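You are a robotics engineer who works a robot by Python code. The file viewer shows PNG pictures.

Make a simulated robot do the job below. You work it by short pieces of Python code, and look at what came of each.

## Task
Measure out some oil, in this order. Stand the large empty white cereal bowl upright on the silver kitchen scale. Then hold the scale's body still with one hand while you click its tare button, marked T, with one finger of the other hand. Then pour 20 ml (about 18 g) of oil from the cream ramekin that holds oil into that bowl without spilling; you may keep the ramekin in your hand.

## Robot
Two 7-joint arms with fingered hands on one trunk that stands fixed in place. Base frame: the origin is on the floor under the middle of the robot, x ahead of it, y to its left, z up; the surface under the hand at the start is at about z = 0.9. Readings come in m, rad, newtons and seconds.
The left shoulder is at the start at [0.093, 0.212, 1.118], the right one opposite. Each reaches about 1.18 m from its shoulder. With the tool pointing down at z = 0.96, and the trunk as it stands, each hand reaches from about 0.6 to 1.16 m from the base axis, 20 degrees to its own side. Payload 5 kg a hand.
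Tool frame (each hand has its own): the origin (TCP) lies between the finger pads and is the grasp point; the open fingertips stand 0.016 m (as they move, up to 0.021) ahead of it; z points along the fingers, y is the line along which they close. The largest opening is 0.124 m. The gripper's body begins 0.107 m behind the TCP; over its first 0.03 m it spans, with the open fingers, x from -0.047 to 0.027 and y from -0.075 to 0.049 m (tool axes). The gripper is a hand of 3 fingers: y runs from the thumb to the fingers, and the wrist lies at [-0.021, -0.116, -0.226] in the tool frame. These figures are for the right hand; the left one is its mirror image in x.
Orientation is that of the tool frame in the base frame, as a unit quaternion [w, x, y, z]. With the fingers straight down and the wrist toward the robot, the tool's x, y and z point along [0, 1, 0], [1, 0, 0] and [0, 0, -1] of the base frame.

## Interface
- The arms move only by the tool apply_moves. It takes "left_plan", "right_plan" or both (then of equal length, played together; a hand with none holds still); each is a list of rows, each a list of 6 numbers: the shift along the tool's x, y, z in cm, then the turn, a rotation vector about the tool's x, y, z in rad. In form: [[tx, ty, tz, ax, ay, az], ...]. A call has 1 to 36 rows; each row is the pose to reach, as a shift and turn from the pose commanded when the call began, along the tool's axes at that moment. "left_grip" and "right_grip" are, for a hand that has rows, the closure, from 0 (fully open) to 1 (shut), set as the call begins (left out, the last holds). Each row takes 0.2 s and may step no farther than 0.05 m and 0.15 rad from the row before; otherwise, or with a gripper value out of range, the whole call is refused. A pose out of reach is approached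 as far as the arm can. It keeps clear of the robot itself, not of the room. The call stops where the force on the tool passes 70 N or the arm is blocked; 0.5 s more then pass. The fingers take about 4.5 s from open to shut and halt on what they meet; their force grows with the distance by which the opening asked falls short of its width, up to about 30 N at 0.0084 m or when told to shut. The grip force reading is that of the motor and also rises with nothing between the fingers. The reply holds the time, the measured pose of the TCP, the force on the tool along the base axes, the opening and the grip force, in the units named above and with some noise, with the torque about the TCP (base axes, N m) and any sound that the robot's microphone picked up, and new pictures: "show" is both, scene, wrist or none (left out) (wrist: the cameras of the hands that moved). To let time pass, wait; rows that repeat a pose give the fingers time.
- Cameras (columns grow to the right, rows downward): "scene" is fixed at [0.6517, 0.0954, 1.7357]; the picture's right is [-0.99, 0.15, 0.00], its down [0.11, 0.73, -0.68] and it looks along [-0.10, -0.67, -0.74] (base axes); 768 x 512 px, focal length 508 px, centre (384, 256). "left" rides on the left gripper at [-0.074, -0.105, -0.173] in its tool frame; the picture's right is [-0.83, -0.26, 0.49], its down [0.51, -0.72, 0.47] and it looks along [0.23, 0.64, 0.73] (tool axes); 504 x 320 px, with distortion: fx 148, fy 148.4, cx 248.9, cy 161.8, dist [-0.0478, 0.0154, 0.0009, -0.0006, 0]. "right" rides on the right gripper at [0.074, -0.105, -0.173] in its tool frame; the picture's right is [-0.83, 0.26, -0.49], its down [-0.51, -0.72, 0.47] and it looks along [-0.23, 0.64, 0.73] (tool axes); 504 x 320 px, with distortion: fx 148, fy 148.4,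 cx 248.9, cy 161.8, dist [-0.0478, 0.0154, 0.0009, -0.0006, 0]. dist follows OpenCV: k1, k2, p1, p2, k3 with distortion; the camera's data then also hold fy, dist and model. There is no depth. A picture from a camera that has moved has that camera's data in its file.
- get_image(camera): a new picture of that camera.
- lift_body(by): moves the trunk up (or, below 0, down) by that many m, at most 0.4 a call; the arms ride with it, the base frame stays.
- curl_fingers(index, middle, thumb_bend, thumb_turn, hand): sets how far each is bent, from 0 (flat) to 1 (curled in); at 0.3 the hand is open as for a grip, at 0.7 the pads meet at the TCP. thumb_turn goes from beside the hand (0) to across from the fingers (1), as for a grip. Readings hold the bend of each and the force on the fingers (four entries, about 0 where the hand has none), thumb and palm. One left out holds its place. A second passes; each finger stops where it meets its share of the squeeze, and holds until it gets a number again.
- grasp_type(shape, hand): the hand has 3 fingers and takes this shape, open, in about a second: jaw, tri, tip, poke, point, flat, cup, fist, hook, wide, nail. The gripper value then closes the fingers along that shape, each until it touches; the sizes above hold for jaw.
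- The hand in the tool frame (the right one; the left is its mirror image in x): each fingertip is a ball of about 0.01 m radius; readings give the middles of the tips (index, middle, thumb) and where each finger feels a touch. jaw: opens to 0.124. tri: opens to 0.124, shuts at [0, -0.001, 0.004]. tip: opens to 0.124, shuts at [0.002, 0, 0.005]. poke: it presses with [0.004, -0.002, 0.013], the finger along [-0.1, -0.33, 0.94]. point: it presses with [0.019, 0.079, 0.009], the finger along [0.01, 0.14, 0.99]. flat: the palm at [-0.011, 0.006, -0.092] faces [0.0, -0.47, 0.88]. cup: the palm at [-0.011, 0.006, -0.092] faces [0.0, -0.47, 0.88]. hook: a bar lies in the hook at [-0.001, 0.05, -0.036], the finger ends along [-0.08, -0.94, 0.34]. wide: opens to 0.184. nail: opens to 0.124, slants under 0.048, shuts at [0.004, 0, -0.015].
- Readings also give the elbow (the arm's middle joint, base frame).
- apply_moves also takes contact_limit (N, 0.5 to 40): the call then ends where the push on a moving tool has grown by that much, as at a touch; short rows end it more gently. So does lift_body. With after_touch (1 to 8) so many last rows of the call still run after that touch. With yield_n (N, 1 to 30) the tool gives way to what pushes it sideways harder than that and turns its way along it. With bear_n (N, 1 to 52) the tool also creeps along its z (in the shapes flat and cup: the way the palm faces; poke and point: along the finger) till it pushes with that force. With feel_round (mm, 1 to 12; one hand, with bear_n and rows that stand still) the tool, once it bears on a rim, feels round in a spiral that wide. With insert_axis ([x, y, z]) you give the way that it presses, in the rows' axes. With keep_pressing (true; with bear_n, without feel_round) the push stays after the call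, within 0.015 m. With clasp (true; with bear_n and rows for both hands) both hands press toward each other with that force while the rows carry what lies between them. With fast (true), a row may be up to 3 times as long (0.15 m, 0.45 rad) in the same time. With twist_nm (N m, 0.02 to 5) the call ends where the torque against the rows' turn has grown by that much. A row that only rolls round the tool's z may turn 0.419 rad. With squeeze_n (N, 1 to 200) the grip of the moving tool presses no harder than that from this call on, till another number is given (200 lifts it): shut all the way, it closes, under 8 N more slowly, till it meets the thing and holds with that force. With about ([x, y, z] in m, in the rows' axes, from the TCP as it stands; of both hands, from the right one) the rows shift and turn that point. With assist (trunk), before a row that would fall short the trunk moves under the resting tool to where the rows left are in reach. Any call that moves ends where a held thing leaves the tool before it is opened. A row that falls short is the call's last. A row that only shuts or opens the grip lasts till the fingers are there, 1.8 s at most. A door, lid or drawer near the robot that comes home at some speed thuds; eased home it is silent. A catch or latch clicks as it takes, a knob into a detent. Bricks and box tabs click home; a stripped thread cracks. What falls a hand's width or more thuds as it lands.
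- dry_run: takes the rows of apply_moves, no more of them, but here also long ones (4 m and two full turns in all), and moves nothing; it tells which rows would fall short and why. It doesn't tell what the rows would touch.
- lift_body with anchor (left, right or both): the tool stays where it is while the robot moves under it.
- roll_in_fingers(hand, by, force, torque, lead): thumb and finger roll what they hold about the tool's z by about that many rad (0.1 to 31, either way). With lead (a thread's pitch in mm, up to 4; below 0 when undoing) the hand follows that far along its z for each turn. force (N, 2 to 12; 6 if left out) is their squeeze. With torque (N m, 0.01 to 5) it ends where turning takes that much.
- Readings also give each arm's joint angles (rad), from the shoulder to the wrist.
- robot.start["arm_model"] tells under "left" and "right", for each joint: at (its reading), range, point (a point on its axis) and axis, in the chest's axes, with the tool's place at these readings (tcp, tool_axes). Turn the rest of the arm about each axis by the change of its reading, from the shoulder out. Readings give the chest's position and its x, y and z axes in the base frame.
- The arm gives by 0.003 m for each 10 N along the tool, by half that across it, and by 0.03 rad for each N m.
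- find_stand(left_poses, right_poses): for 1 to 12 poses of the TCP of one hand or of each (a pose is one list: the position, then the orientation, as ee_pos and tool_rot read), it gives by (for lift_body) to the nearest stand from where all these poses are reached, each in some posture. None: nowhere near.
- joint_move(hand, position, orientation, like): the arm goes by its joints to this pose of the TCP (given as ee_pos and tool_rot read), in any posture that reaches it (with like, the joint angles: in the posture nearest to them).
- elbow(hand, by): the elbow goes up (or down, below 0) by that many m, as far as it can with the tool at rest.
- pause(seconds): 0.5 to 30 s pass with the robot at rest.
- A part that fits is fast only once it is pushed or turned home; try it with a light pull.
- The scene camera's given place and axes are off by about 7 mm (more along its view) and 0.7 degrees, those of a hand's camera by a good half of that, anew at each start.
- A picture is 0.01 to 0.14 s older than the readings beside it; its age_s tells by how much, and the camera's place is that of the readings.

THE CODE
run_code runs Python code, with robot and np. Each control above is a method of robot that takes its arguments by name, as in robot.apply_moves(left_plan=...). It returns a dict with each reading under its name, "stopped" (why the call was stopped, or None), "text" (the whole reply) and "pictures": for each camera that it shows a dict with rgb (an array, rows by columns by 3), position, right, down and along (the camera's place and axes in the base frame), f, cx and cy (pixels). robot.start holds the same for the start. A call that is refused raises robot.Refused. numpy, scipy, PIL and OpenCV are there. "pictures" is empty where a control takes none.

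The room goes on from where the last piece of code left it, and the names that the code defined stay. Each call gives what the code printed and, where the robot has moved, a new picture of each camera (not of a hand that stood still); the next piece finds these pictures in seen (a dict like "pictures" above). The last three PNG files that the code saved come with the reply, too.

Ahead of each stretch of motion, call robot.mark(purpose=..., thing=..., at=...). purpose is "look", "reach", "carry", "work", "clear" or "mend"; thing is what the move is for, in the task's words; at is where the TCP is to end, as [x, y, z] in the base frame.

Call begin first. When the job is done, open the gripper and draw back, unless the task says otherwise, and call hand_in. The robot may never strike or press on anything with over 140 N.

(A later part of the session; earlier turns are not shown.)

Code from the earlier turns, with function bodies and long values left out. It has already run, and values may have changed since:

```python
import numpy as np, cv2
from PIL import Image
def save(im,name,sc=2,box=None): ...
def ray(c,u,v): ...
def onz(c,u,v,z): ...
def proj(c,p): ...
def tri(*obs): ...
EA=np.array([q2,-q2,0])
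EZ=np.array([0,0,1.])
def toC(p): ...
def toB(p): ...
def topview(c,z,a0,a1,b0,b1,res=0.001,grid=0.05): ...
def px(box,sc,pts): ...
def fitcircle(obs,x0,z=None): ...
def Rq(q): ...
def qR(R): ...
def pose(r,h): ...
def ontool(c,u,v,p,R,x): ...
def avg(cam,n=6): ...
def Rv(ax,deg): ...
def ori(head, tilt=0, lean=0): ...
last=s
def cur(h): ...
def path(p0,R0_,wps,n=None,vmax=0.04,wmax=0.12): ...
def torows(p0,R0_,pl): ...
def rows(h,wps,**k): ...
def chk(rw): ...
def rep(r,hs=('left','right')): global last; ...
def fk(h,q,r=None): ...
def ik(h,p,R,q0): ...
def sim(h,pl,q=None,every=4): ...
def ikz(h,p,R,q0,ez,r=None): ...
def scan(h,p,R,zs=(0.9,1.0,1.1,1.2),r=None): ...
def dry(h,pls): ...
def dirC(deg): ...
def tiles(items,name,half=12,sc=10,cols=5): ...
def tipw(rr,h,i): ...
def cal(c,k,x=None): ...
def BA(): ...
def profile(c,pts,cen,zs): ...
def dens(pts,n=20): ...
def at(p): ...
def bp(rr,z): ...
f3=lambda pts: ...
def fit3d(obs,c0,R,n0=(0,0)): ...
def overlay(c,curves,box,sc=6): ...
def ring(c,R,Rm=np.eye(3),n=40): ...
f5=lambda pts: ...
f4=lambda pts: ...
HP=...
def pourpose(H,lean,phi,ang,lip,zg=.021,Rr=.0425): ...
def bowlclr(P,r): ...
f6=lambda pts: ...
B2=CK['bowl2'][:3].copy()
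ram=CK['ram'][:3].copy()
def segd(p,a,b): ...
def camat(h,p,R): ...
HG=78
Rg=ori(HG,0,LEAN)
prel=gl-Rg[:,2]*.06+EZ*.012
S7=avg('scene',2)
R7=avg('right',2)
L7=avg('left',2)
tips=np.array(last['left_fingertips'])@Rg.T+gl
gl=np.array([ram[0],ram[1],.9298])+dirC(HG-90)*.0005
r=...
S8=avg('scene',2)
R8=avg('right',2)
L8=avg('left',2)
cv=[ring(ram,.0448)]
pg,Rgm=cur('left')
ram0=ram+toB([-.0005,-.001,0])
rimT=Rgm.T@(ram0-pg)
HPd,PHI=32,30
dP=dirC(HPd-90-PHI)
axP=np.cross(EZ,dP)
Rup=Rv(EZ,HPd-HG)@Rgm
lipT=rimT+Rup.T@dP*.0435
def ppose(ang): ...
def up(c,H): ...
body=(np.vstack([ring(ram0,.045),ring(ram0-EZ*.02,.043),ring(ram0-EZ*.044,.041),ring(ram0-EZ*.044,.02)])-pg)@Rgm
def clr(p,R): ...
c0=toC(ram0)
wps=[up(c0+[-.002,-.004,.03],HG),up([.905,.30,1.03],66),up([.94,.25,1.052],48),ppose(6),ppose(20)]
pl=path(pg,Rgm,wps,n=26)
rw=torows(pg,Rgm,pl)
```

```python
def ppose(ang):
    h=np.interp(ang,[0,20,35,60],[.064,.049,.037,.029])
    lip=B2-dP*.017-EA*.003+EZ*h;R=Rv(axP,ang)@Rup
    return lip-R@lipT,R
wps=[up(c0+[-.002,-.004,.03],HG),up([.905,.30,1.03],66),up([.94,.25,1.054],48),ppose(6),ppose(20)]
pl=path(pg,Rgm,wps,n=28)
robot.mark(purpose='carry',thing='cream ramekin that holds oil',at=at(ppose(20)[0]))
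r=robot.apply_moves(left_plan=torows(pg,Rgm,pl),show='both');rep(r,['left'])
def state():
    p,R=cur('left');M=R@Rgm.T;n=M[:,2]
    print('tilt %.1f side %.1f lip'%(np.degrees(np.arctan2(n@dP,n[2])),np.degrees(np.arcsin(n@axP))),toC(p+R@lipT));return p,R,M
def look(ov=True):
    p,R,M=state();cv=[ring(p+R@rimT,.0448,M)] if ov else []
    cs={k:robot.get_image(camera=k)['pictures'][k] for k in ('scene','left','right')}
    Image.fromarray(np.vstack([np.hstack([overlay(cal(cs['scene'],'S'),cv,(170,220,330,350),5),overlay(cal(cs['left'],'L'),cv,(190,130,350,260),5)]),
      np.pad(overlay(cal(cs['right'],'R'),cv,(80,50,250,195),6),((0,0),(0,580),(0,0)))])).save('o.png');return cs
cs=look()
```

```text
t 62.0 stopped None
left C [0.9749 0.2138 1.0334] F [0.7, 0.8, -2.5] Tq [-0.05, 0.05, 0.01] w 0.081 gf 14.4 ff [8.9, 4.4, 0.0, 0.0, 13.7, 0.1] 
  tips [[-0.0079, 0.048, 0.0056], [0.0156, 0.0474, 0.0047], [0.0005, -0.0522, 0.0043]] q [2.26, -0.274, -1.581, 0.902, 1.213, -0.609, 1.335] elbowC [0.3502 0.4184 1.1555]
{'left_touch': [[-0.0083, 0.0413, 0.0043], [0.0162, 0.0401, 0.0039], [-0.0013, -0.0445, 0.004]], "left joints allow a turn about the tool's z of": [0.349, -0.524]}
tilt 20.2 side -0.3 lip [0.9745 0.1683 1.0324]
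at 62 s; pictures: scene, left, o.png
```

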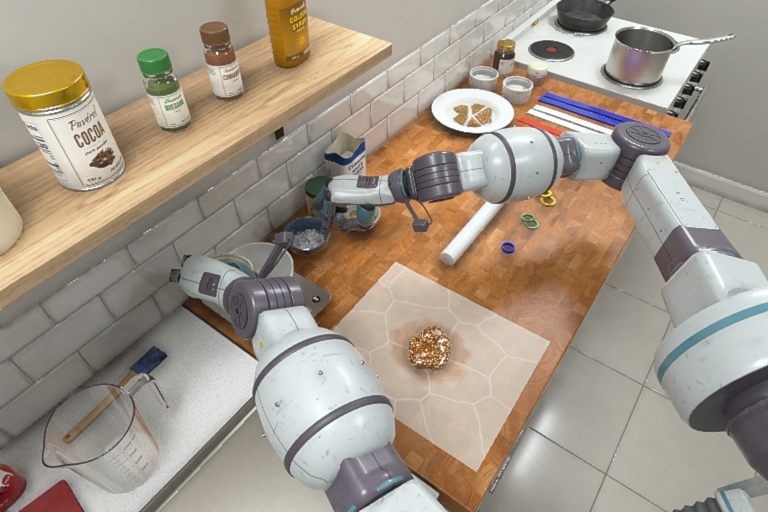

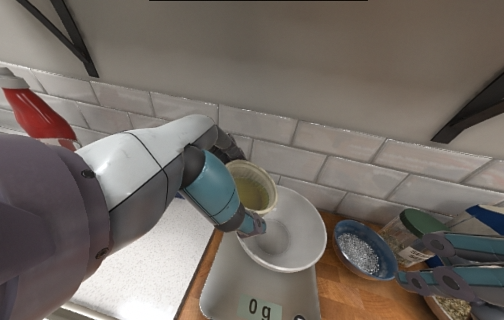

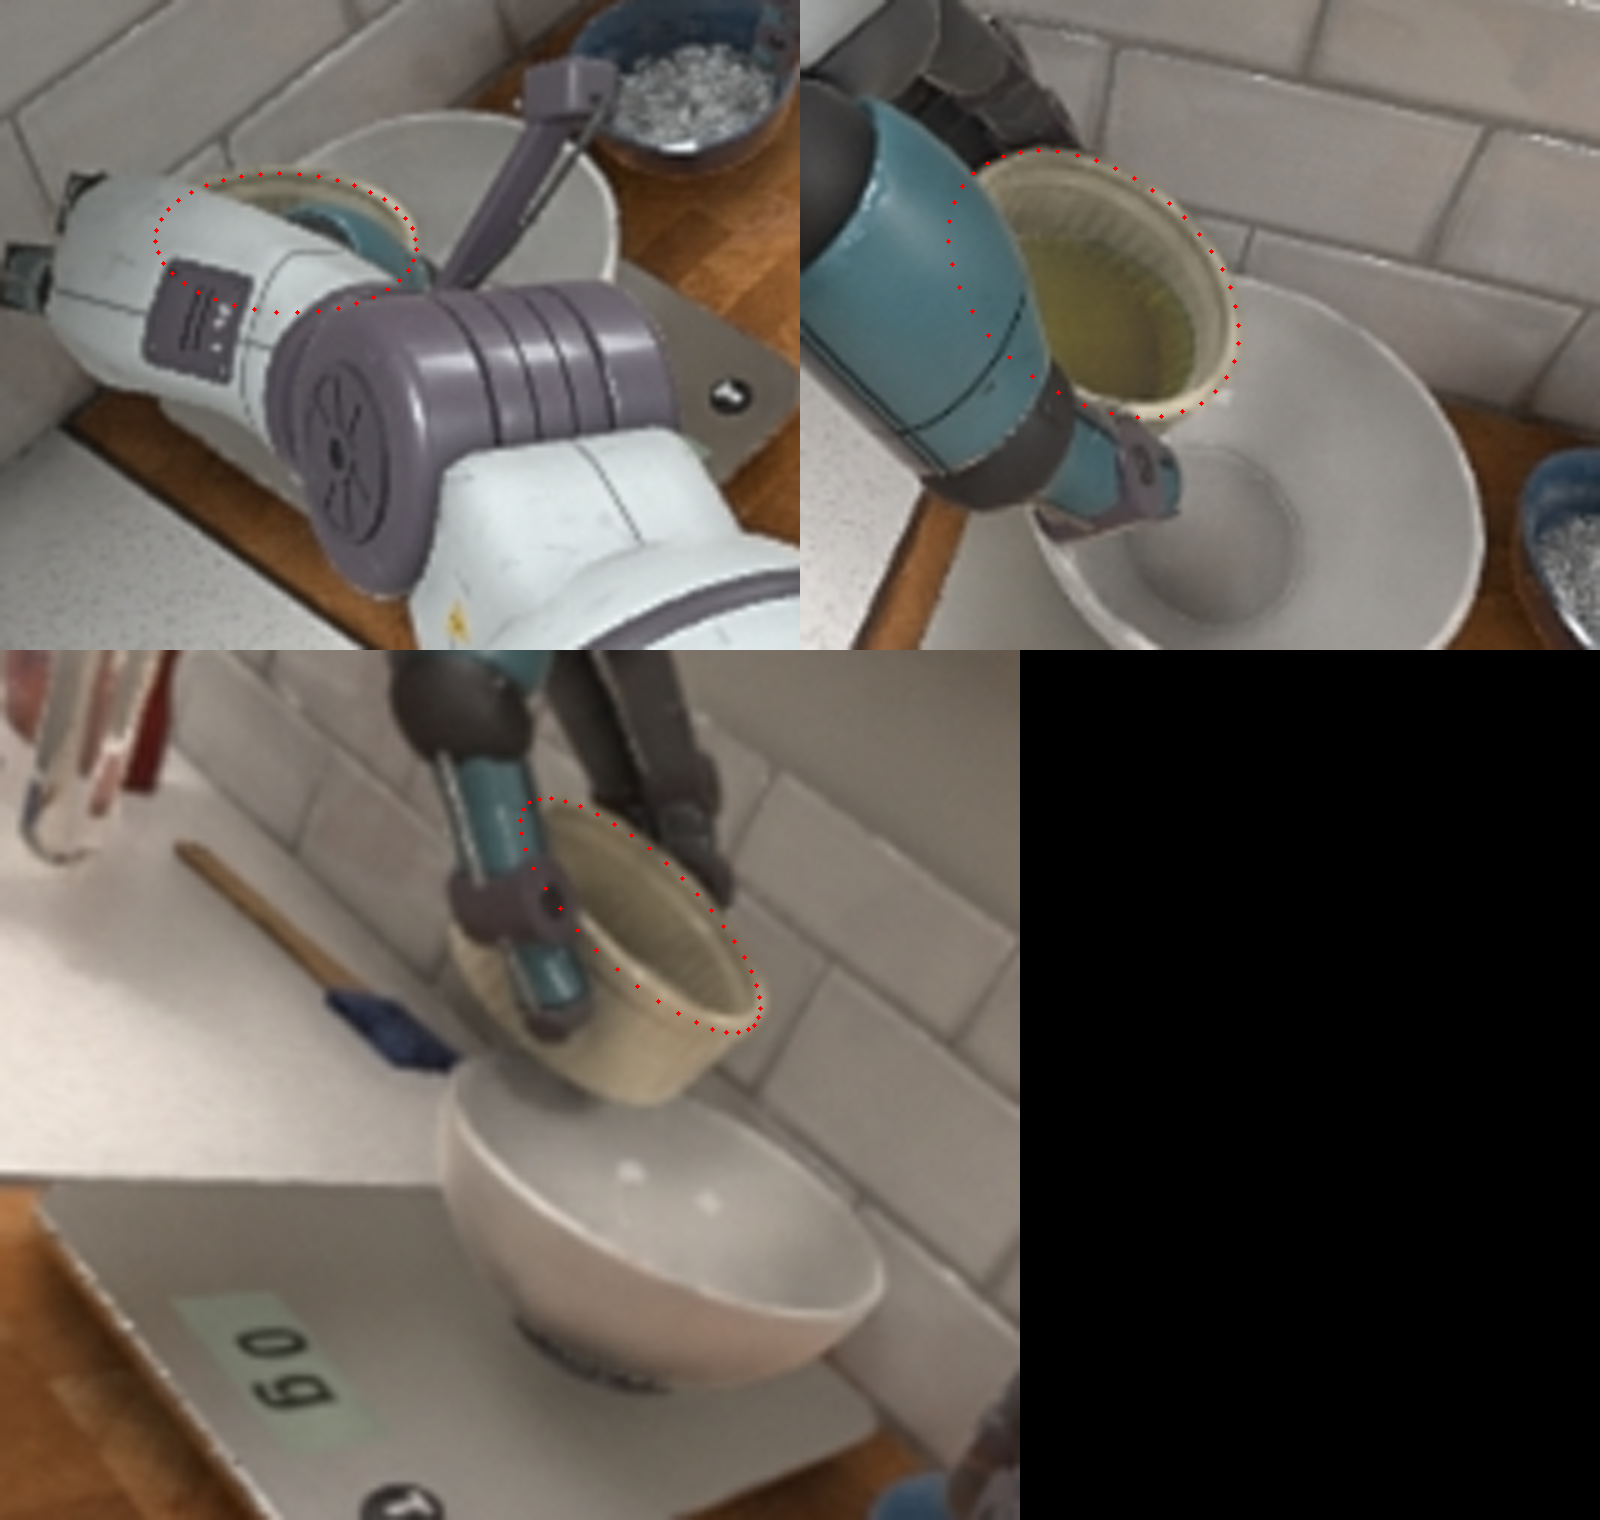

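```python
ANG=20
def tilt(a,n,hold=0):
    global ANG
    u=np.arange(1,n+1)/n
    pl=[ppose(ANG+(a-ANG)*x) for x in np.sin(u*np.pi/2)]+[ppose(a)]*hold
    r=robot.apply_moves(left_plan=torows(*ppose(ANG),pl));ANG=a;rep(r,['left']);return r
def look2(name='o.png'):
    state();cs={k:robot.get_image(camera=k)['pictures'][k] for k in ('left','right')}
    Image.fromarray(np.hstack([overlay(cs['left'],[],(200,140,350,320),5),overlay(cs['right'],[],(90,30,250,210),5)])).save(name);return cs
robot.mark(purpose='work',thing='pour oil from the cream ramekin into the bowl',at=at(ppose(44)[0]))
tilt(34,12,2);cs=look2()
```

```text
t 65.1 stopped None
left C [0.9755 0.2118 1.0332] F [0.5, 0.2, -2.2] Tq [-0.01, 0.0, -0.01] w 0.0792 gf 13.9 ff [8.8, 4.3, 0.0, 0.0, 13.6, 0.1] 
  tips [[-0.0079, 0.048, 0.0056], [0.0156, 0.0474, 0.0047], [0.0002, -0.0528, 0.0031]] q [2.302, -0.314, -1.613, 0.906, 1.07, -0.703, 1.316] elbowC [0.3564 0.4011 1.1719]
{'left_mean force': [0.31, 0.41, -2.53], 'left_touch': [[-0.0074, 0.0408, 0.0039], [0.0162, 0.0404, 0.004], [-0.0002, -0.0443, 0.0028]], 'right_mean force': [-0.01, -0.16, 0.01], "left joints allow a turn about the tool's z of": [0.349, -0.349]}
tilt 33.9 side -0.4 lip [0.9752 0.1679 1.0215]
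at 65 s; pictures: scene, left, o.png
```

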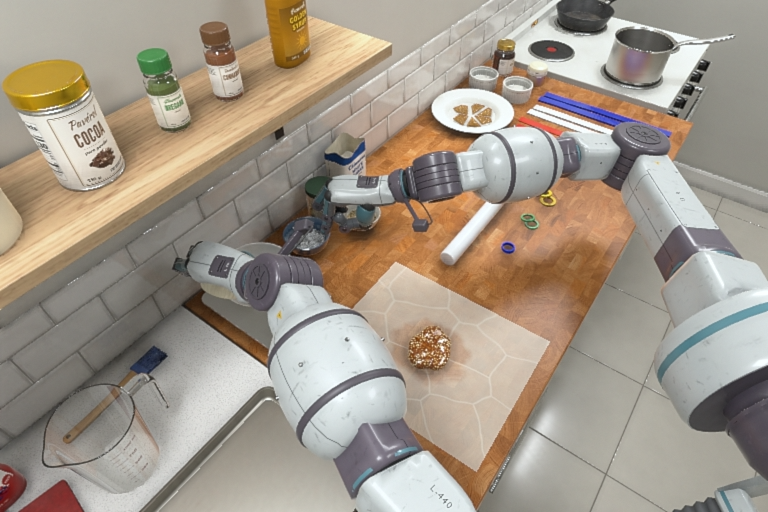

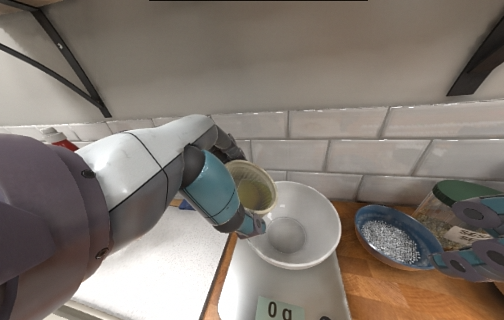

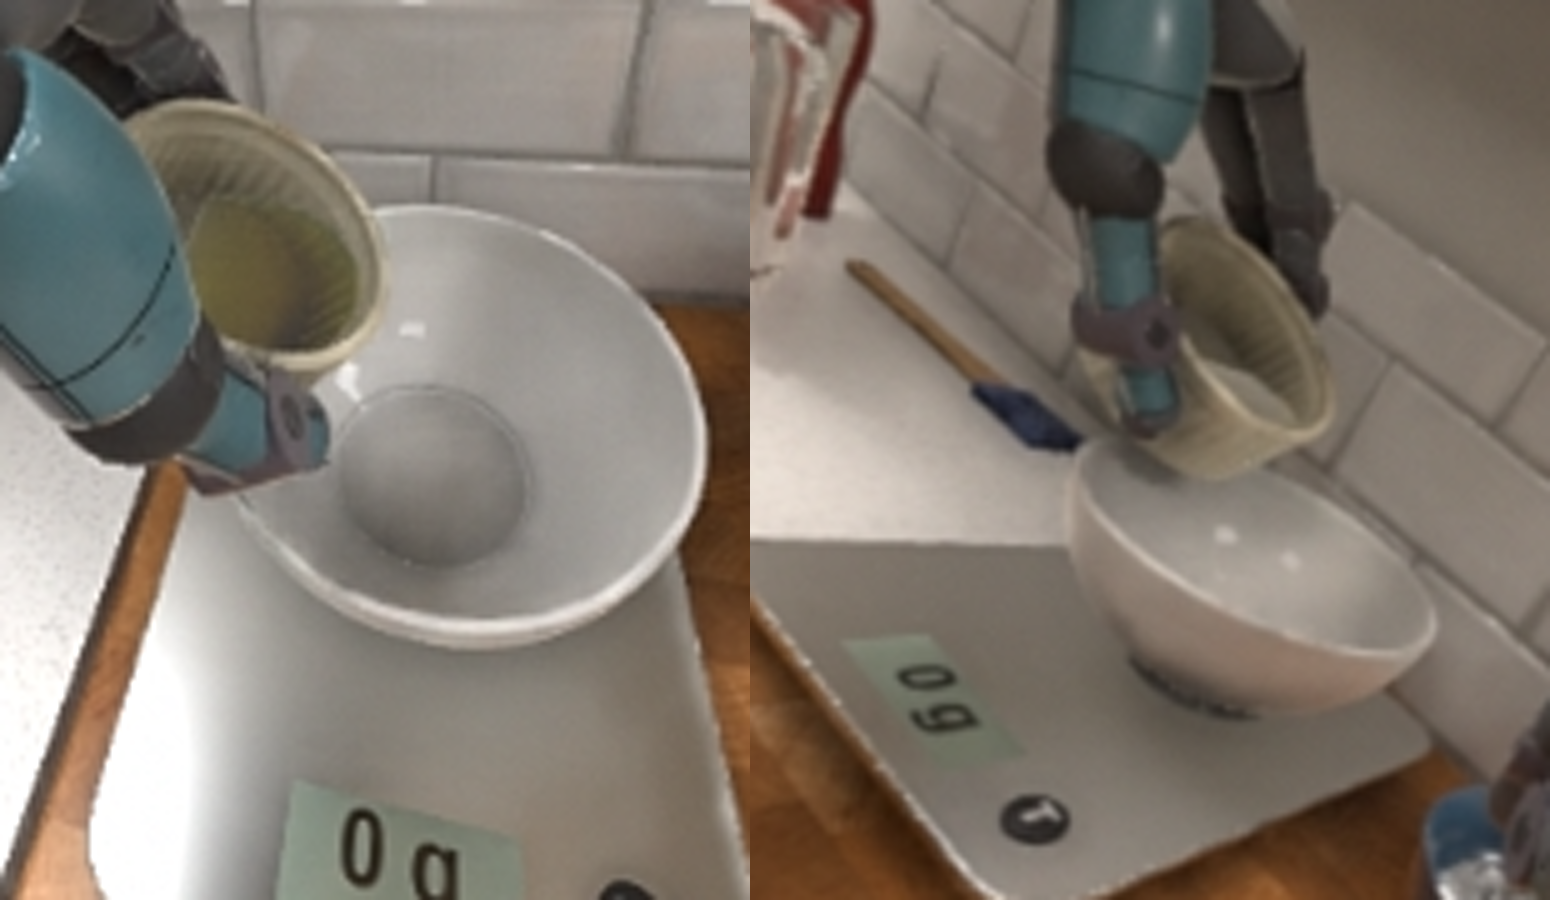

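```python
def ppose(ang):
    h=np.interp(ang,[0,20,35,60,70],[.064,.049,.037,.025,.022]);k=np.interp(ang,[34,50,65],[0,.6,1])
    lip=B2-dP*(.017+.003*k)-EA*(.003+.008*k)+EZ*h;R=Rv(axP,ang)@Rup
    return lip-R@lipT,R
print([float(clr(*ppose(a))[0]) for a in (35,40,45,50,55,60,65)])
print(dry('left',[ppose(a) for a in (40,45,50,55,60,63,66)]))
tilt(43,12,3);cs=look2()
```

```text
[0.012, 0.011, 0.011, 0.01, 0.01, 0.01, 0.01]
left hand would fall short: row 7 (row 7: joint 2 at its end (1 is at the shoulder); short by 0.002 m and 0.052 rad; no clear posture reaches the last pose from here; it does with the tool turned by [-0.122, -0.227, -0.017] rad about the base axes; with assist the robot looks for a place from which the rows are in reach)
t 68.6 stopped None
left C [0.9715 0.2091 1.0345] F [0.1, -0.7, -2.6] Tq [0.02, 0.0, 0.02] w 0.0788 gf 14.1 ff [8.9, 4.5, 0.0, 0.1, 14.1, 0.1] 
  tips [[-0.009, 0.0483, 0.005], [0.0156, 0.0474, 0.0047], [0.0004, -0.0524, 0.0033]] q [2.306, -0.34, -1.599, 0.909, 0.965, -0.787, 1.269] elbowC [0.3625 0.3877 1.176 ]
{'left_mean force': [-0.03, 0.19, -2.46], 'left_touch': [[-0.0093, 0.0421, 0.0047], [0.0146, 0.0396, 0.0034], [0.0, -0.0453, 0.0039]], 'right_mean force': [-0.64, 0.24, -0.04], "left joints allow a turn about the tool's z of": [0.524, -0.175]}
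tilt 42.9 side 0.1 lip [0.9712 0.1675 1.0161]
at 69 s; pictures: scene, left, o.png
```

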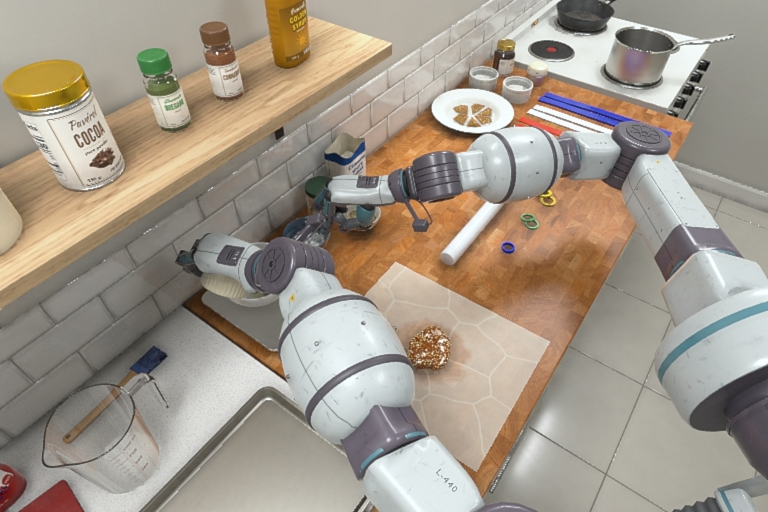

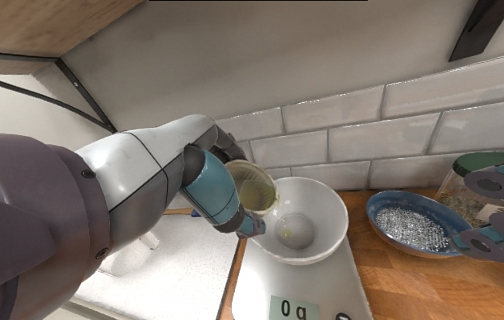

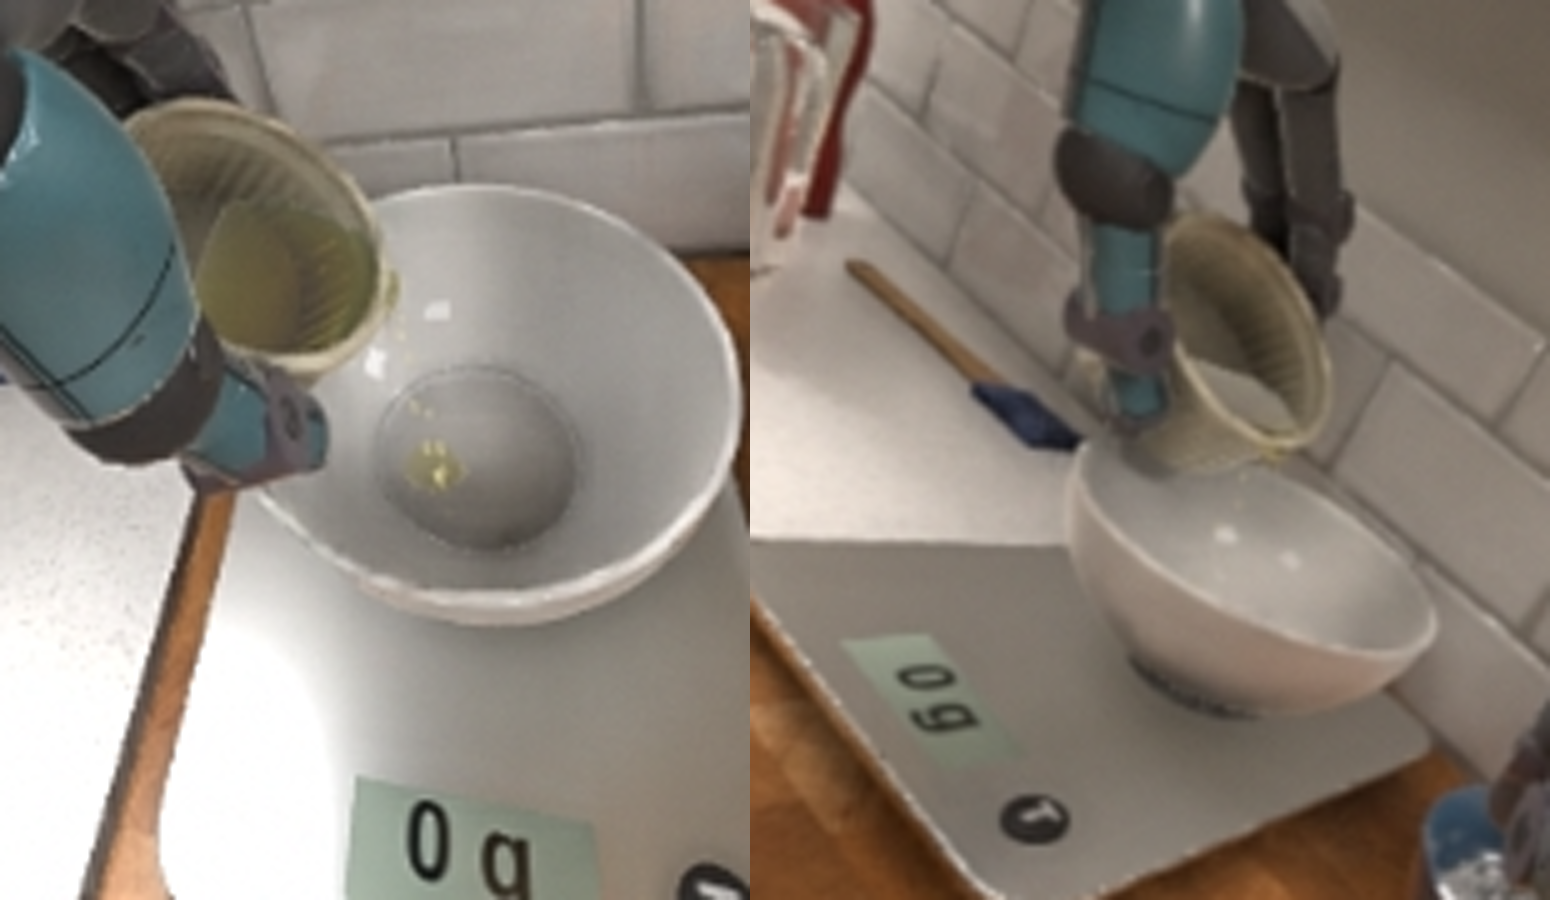

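```python
tilt(49,10,5);cs=look2()
```

```text
t 73.3 stopped None
left C [0.9718 0.2097 1.0357] F [-0.6, -0.2, -1.9] Tq [-0.02, -0.01, -0.01] w 0.0796 gf 13.6 ff [8.5, 4.9, 0.0, 0.0, 14.0, 0.1] 
  tips [[-0.0085, 0.0477, 0.0048], [0.0148, 0.0481, 0.0046], [0.0004, -0.0524, 0.0033]] q [2.33, -0.358, -1.628, 0.918, 0.923, -0.824, 1.258] elbowC [0.3637 0.3773 1.1854]
{'left_mean force': [-0.38, 0.32, -2.16], 'left_touch': [[-0.008, 0.0415, 0.004], [0.0153, 0.0398, 0.0047], [-0.0001, -0.0458, 0.0039]], 'right_mean force': [-0.28, 0.11, 0.05], "left joints allow a turn about the tool's z of": [0.524, -0.175]}
tilt 48.6 side -0.1 lip [0.9715 0.1702 1.0132]
at 73 s; pictures: scene, left, o.png
```

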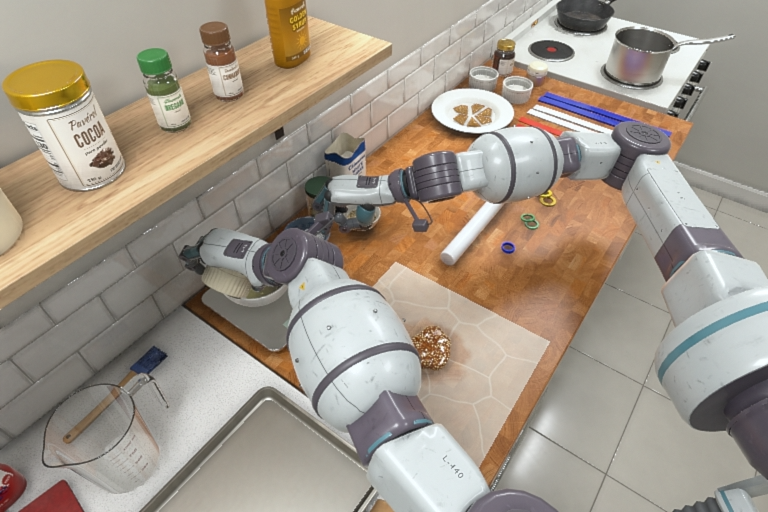

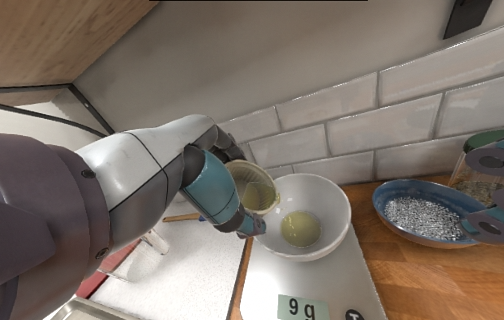

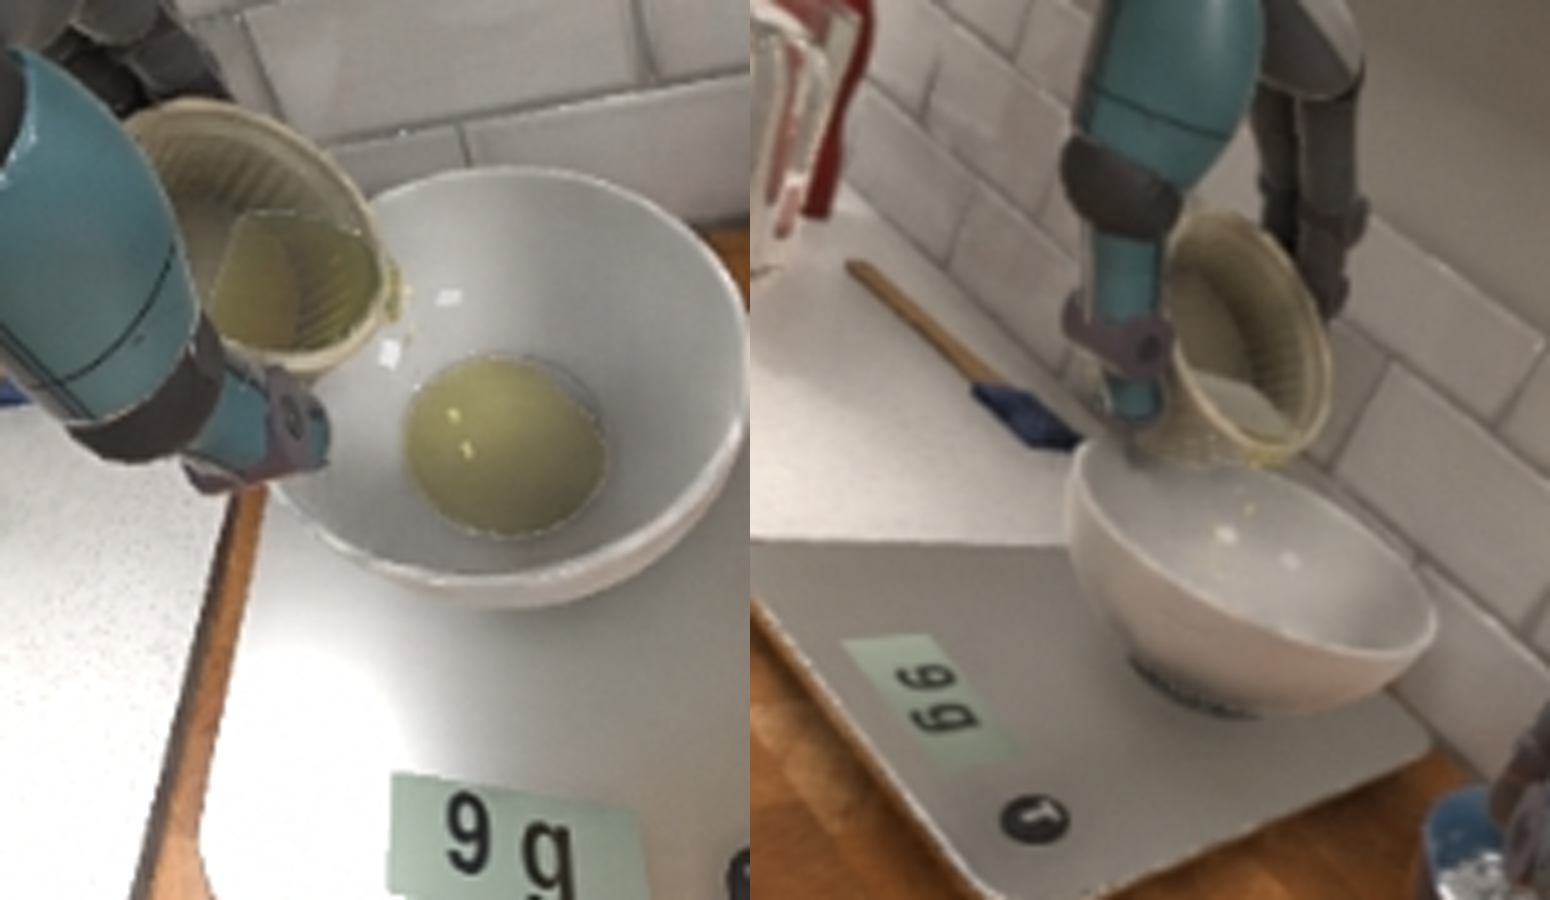

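```python
tilt(53.5,8,6);cs=look2()
```

```text
t 78.8 stopped None
left C [0.9703 0.2079 1.0367] F [-0.9, 0.2, -1.8] Tq [-0.02, 0.02, 0.02] w 0.0796 gf 14.2 ff [8.4, 4.8, 0.1, 0.0, 14.0, 0.0] 
  tips [[-0.0092, 0.0486, 0.005], [0.0167, 0.0473, 0.0042], [-0.001, -0.0532, 0.0037]] q [2.318, -0.372, -1.599, 0.92, 0.85, -0.873, 1.222] elbowC [0.365  0.3714 1.1805]
{'left_mean force': [0.15, -0.22, -2.3], 'left_touch': [[-0.0093, 0.0409, 0.0039], [0.0164, 0.0399, 0.0034], [-0.0009, -0.0453, 0.0036]], 'right_mean force': [-0.22, 0.08, 0.03], "left joints allow a turn about the tool's z of": [1.047, 0.0]}
tilt 53.1 side -0.2 lip [0.9699 0.1703 1.0112]
at 79 s; pictures: scene, left, o.png
```

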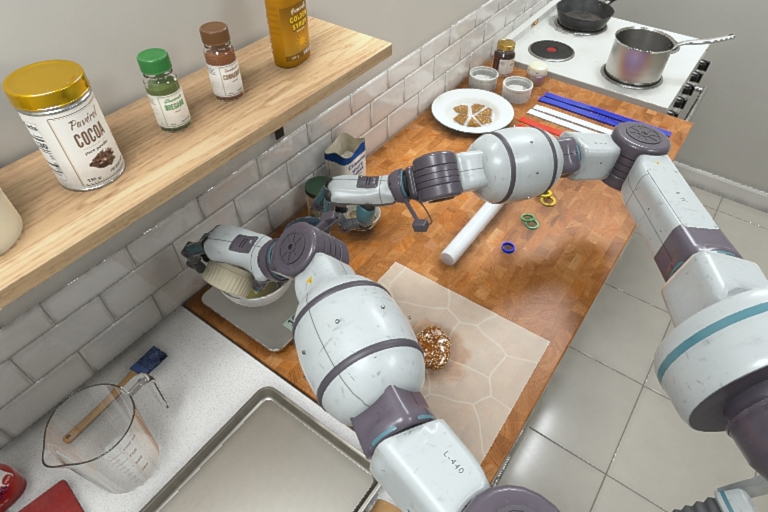

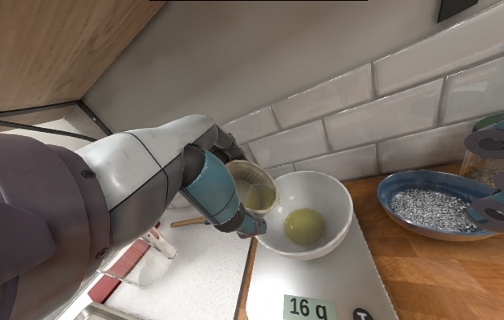

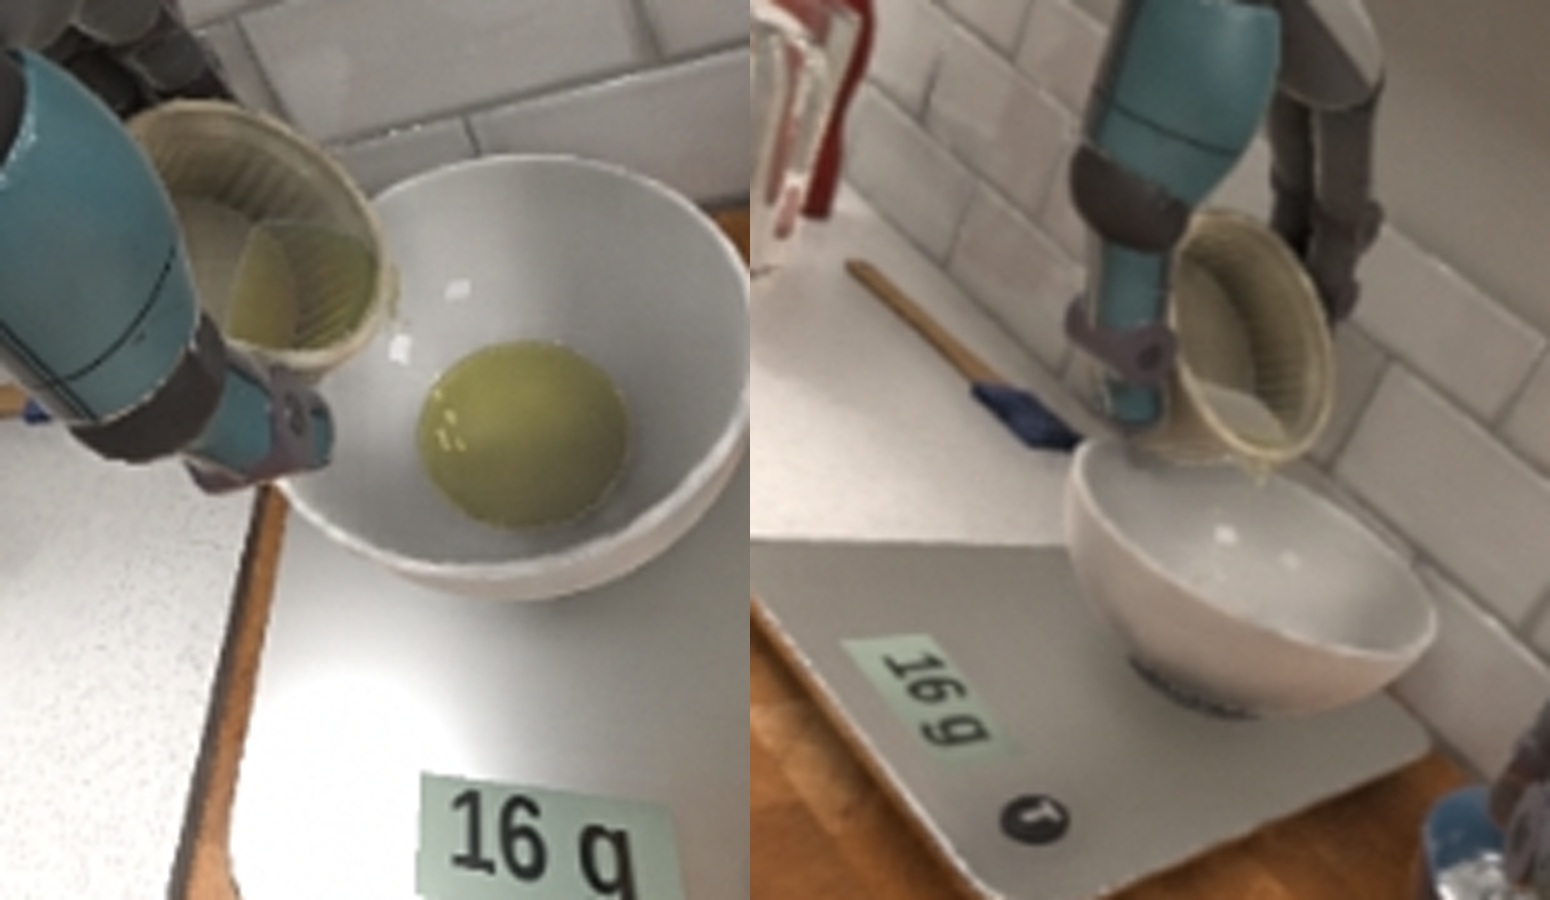

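```python
c_=robot.get_image(camera='right')['pictures']['right']
tilt(54.3,3,4);cs=look2();save(c_['rgb'],'before.png',5,(100,140,170,200))
```

```text
t 83.5 stopped None
left C [0.9701 0.2077 1.037 ] F [0.0, -0.2, -2.4] Tq [-0.03, -0.02, -0.03] w 0.0794 gf 14.1 ff [8.9, 4.7, 0.1, 0.0, 14.4, 0.0] 
  tips [[-0.0077, 0.0477, 0.0045], [0.0154, 0.0478, 0.0049], [-0.0003, -0.0523, 0.0033]] q [2.321, -0.377, -1.602, 0.916, 0.848, -0.88, 1.213] elbowC [0.3693 0.3707 1.1819]
{'left_mean force': [0.17, -0.22, -2.27], 'left_touch': [[-0.0081, 0.0415, 0.004], [0.0152, 0.0411, 0.0041], [-0.0003, -0.0443, 0.0025]], 'right_mean force': [0.31, -0.07, 0.36], "left joints allow a turn about the tool's z of": [1.047, 0.0]}
tilt 54.1 side -0.2 lip [0.9696 0.1705 1.0109]
at 84 s; pictures: scene, o.png, before.png
```

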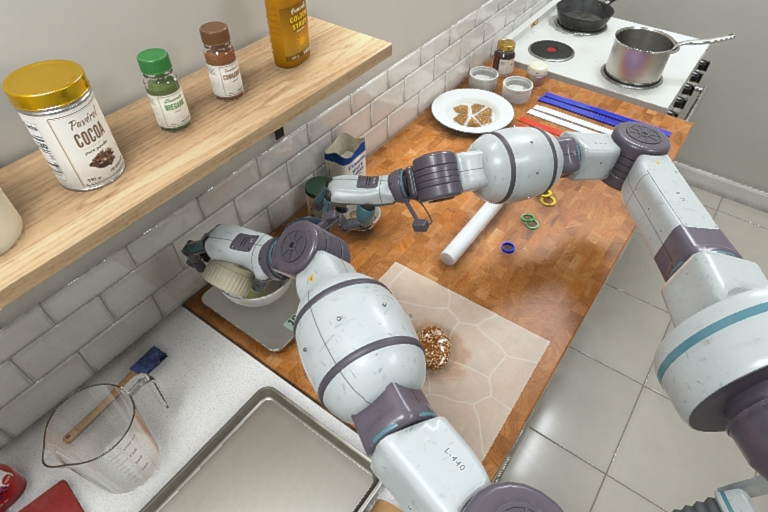

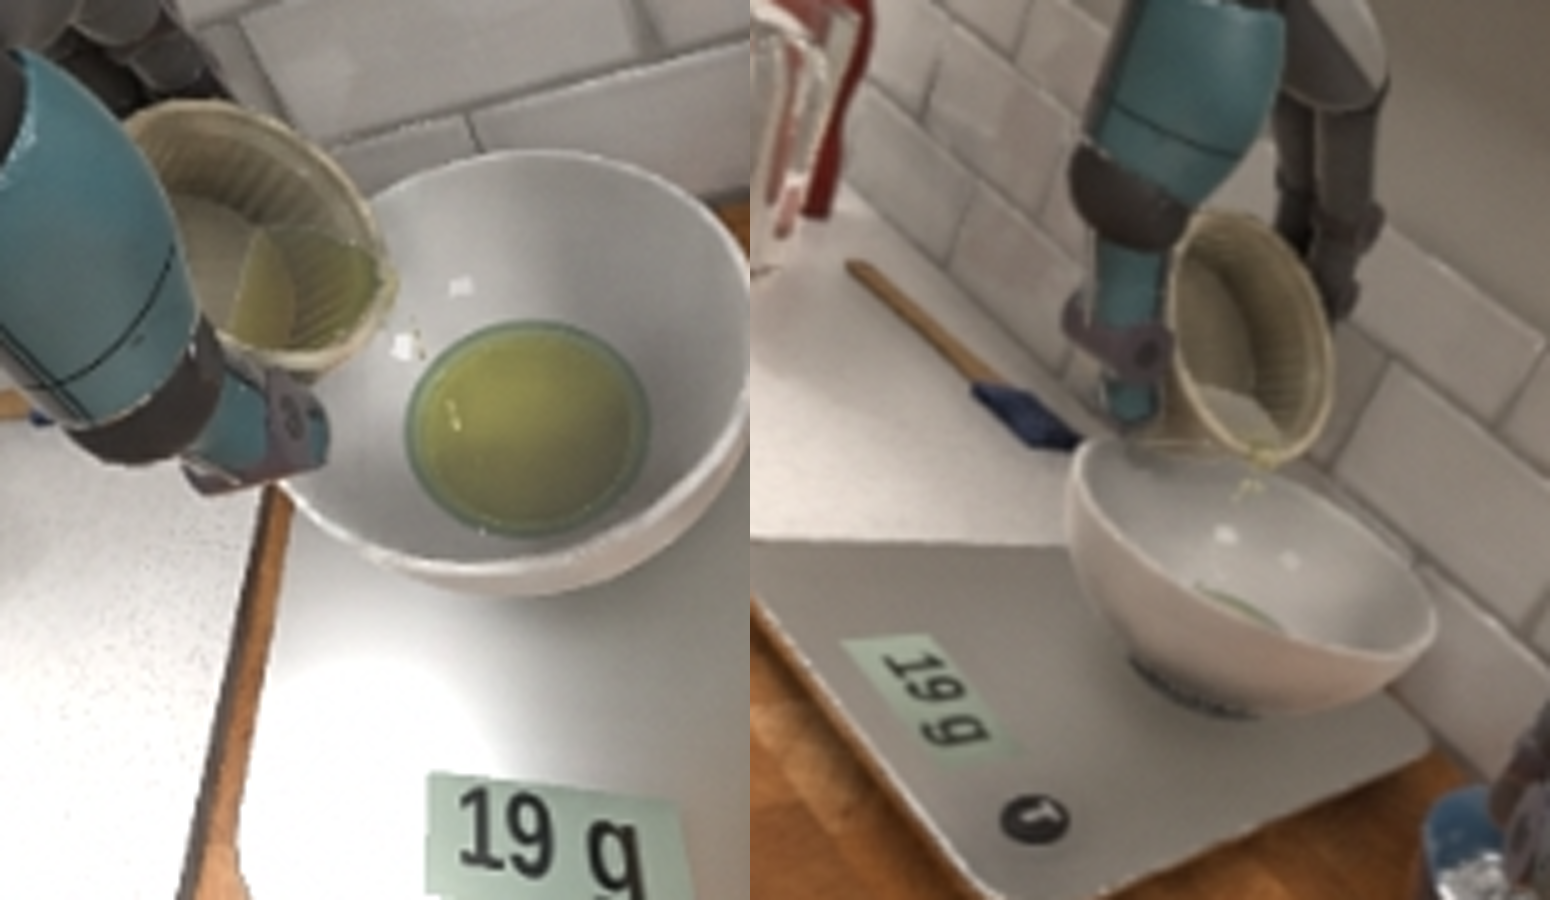

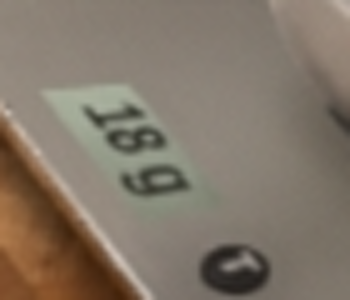

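```python
r=robot.apply_moves(left_plan=torows(*ppose(ANG),[ppose(a) for a in (47,39.5,32,25,19,14,11,10,10,10)]));ANG=10;rep(r,['left'])
cs=look2()
```

```text
t 86.7 stopped None
left C [0.9754 0.2124 1.0334] F [-0.1, -1.0, -2.3] Tq [-0.03, -0.01, 0.01] w 0.0795 gf 14.3 ff [9.1, 4.9, 0.1, 0.0, 14.4, 0.0] 
  tips [[-0.0077, 0.0477, 0.0045], [0.0154, 0.0478, 0.0049], [-0.0003, -0.0523, 0.0033]] q [2.168, -0.255, -1.464, 0.901, 1.225, -0.59, 1.325] elbowC [0.347  0.4281 1.1227]
{'left_mean force': [0.32, 0.2, -2.29], 'left_touch': [[-0.0078, 0.0399, 0.0045], [0.015, 0.0411, 0.0036], [0.0005, -0.0446, 0.0031]], 'right_mean force': [-0.21, -0.11, -0.19], "left joints allow a turn about the tool's z of": [0.349, -0.524]}
tilt 10.1 side -0.2 lip [0.9753 0.1675 1.0404]
at 87 s; pictures: scene, left, o.png
```

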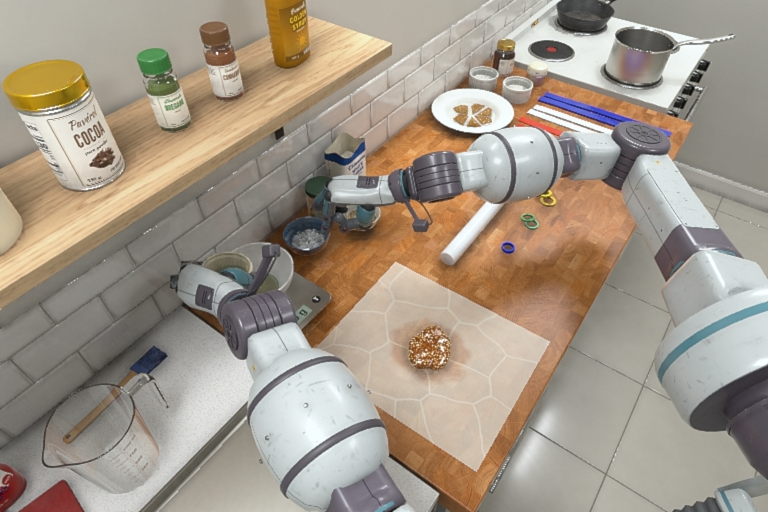

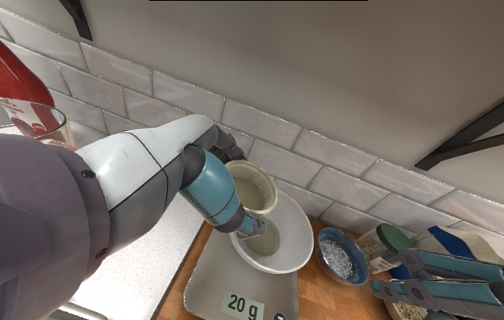

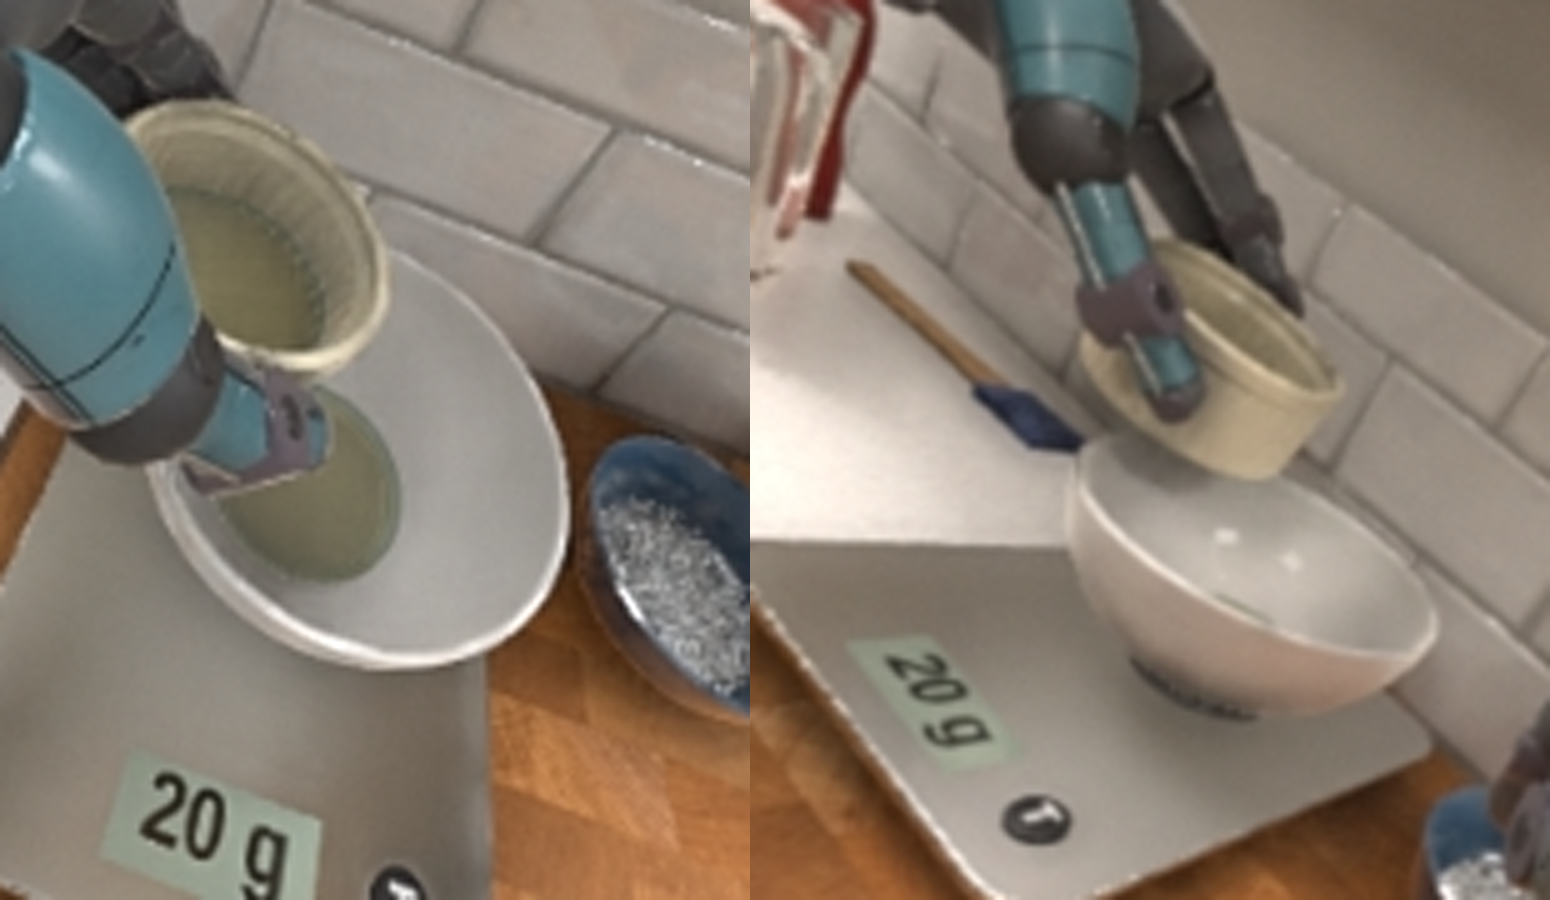

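```python
robot.mark(purpose='carry',thing='cream ramekin that holds oil',at=at(pg))
wps=[up([.955,.235,1.054],43),up([.905,.30,1.03],66),up(c0+[-.001,-.003,.03],HG),(pg+EZ*.007,Rgm)]
pl=path(*cur('left'),wps,n=18);print(np.min([clr(*x) for x in pl],0))
rw=torows(*cur('left'),pl);print(chk(rw));q=sim('left',pl,None,20)
r=robot.apply_moves(left_plan=rw);rep(r,['left'])
if r['stopped'] is None:
    p,Rr=cur('left')
    r=robot.apply_moves(left_plan=torows(p,Rr,[(pg+EZ*h,Rgm) for h in (.0045,.0025,.001,0,-.001,-.002,-.003)]),contact_limit=2.0,show='both');rep(r,['left'])
    save(robot.get_image(camera='right')['pictures']['right']['rgb'],'r.png',5,(0,20,240,220))
```

```text
[0.017 0.029 0.062]
(18, np.float64(2.29), np.float64(0.07))
0 0.0 [ 2.17 -0.25 -1.46  0.91  1.22 -0.59  1.34] elb [0.35 0.43 1.12] fore [0.49 0.41 1.13] wr [0.77 0.3  1.15]
17 0.0 [ 1.97 -0.1  -1.49  1.31  0.28 -1.19  2.54] elb [0.3  0.48 1.03] fore [0.44 0.43 1.03] wr [0.68 0.26 1.04]
t 90.6 stopped None
left C [0.9062 0.3326 0.9349] F [-0.2, -0.2, -1.5] Tq [0.03, 0.02, -0.07] w 0.0795 gf 14.3 ff [9.2, 4.9, 0.0, 0.0, 14.1, 0.0] 
  tips [[-0.0077, 0.0477, 0.0045], [0.0149, 0.0483, 0.0039], [-0.0003, -0.0532, 0.0031]] q [2.035, -0.094, -1.569, 1.312, 0.332, -1.173, 2.602] elbowC [0.3024 0.4896 1.0519]
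{'left_touch': [[-0.0085, 0.0424, 0.0037], [0.0157, 0.0409, 0.0035], [-0.0002, -0.0458, 0.0031]], "left joints allow a turn about the tool's z of": [1.745, -1.396]}
t 92.8 stopped stopped in row 7 (left hand): the force on the tool changed by as much as was asked; the commanded pose now lies on the row's line, as far along as the tool got
left C [0.9042 0.3294 0.9282] F [-0.4, -0.3, -0.3] Tq [0.01, -0.07, 0.02] w 0.0795 gf 14.0 ff [9.2, 4.9, 0.0, 0.0, 14.2, 0.1] 
  tips [[-0.0077, 0.0477, 0.0045], [0.0149, 0.0483, 0.0039], [-0.0003, -0.0532, 0.0031]] q [2.021, -0.094, -1.569, 1.314, 0.321, -1.173, 2.608] elbowC [0.3005 0.489  1.0456]
{'left_touch': [[-0.0084, 0.041, 0.0043], [0.0152, 0.0409, 0.0043], [-0.0008, -0.0458, 0.003]], "left joints allow a turn about the tool's z of": [1.745, -1.396], 'stopped in row 7 (left hand)': "the force on the tool changed by as much as was asked; the commanded pose now lies on the row's line, as far along as the tool got"}
at 93 s; pictures: scene, left, r.png
```

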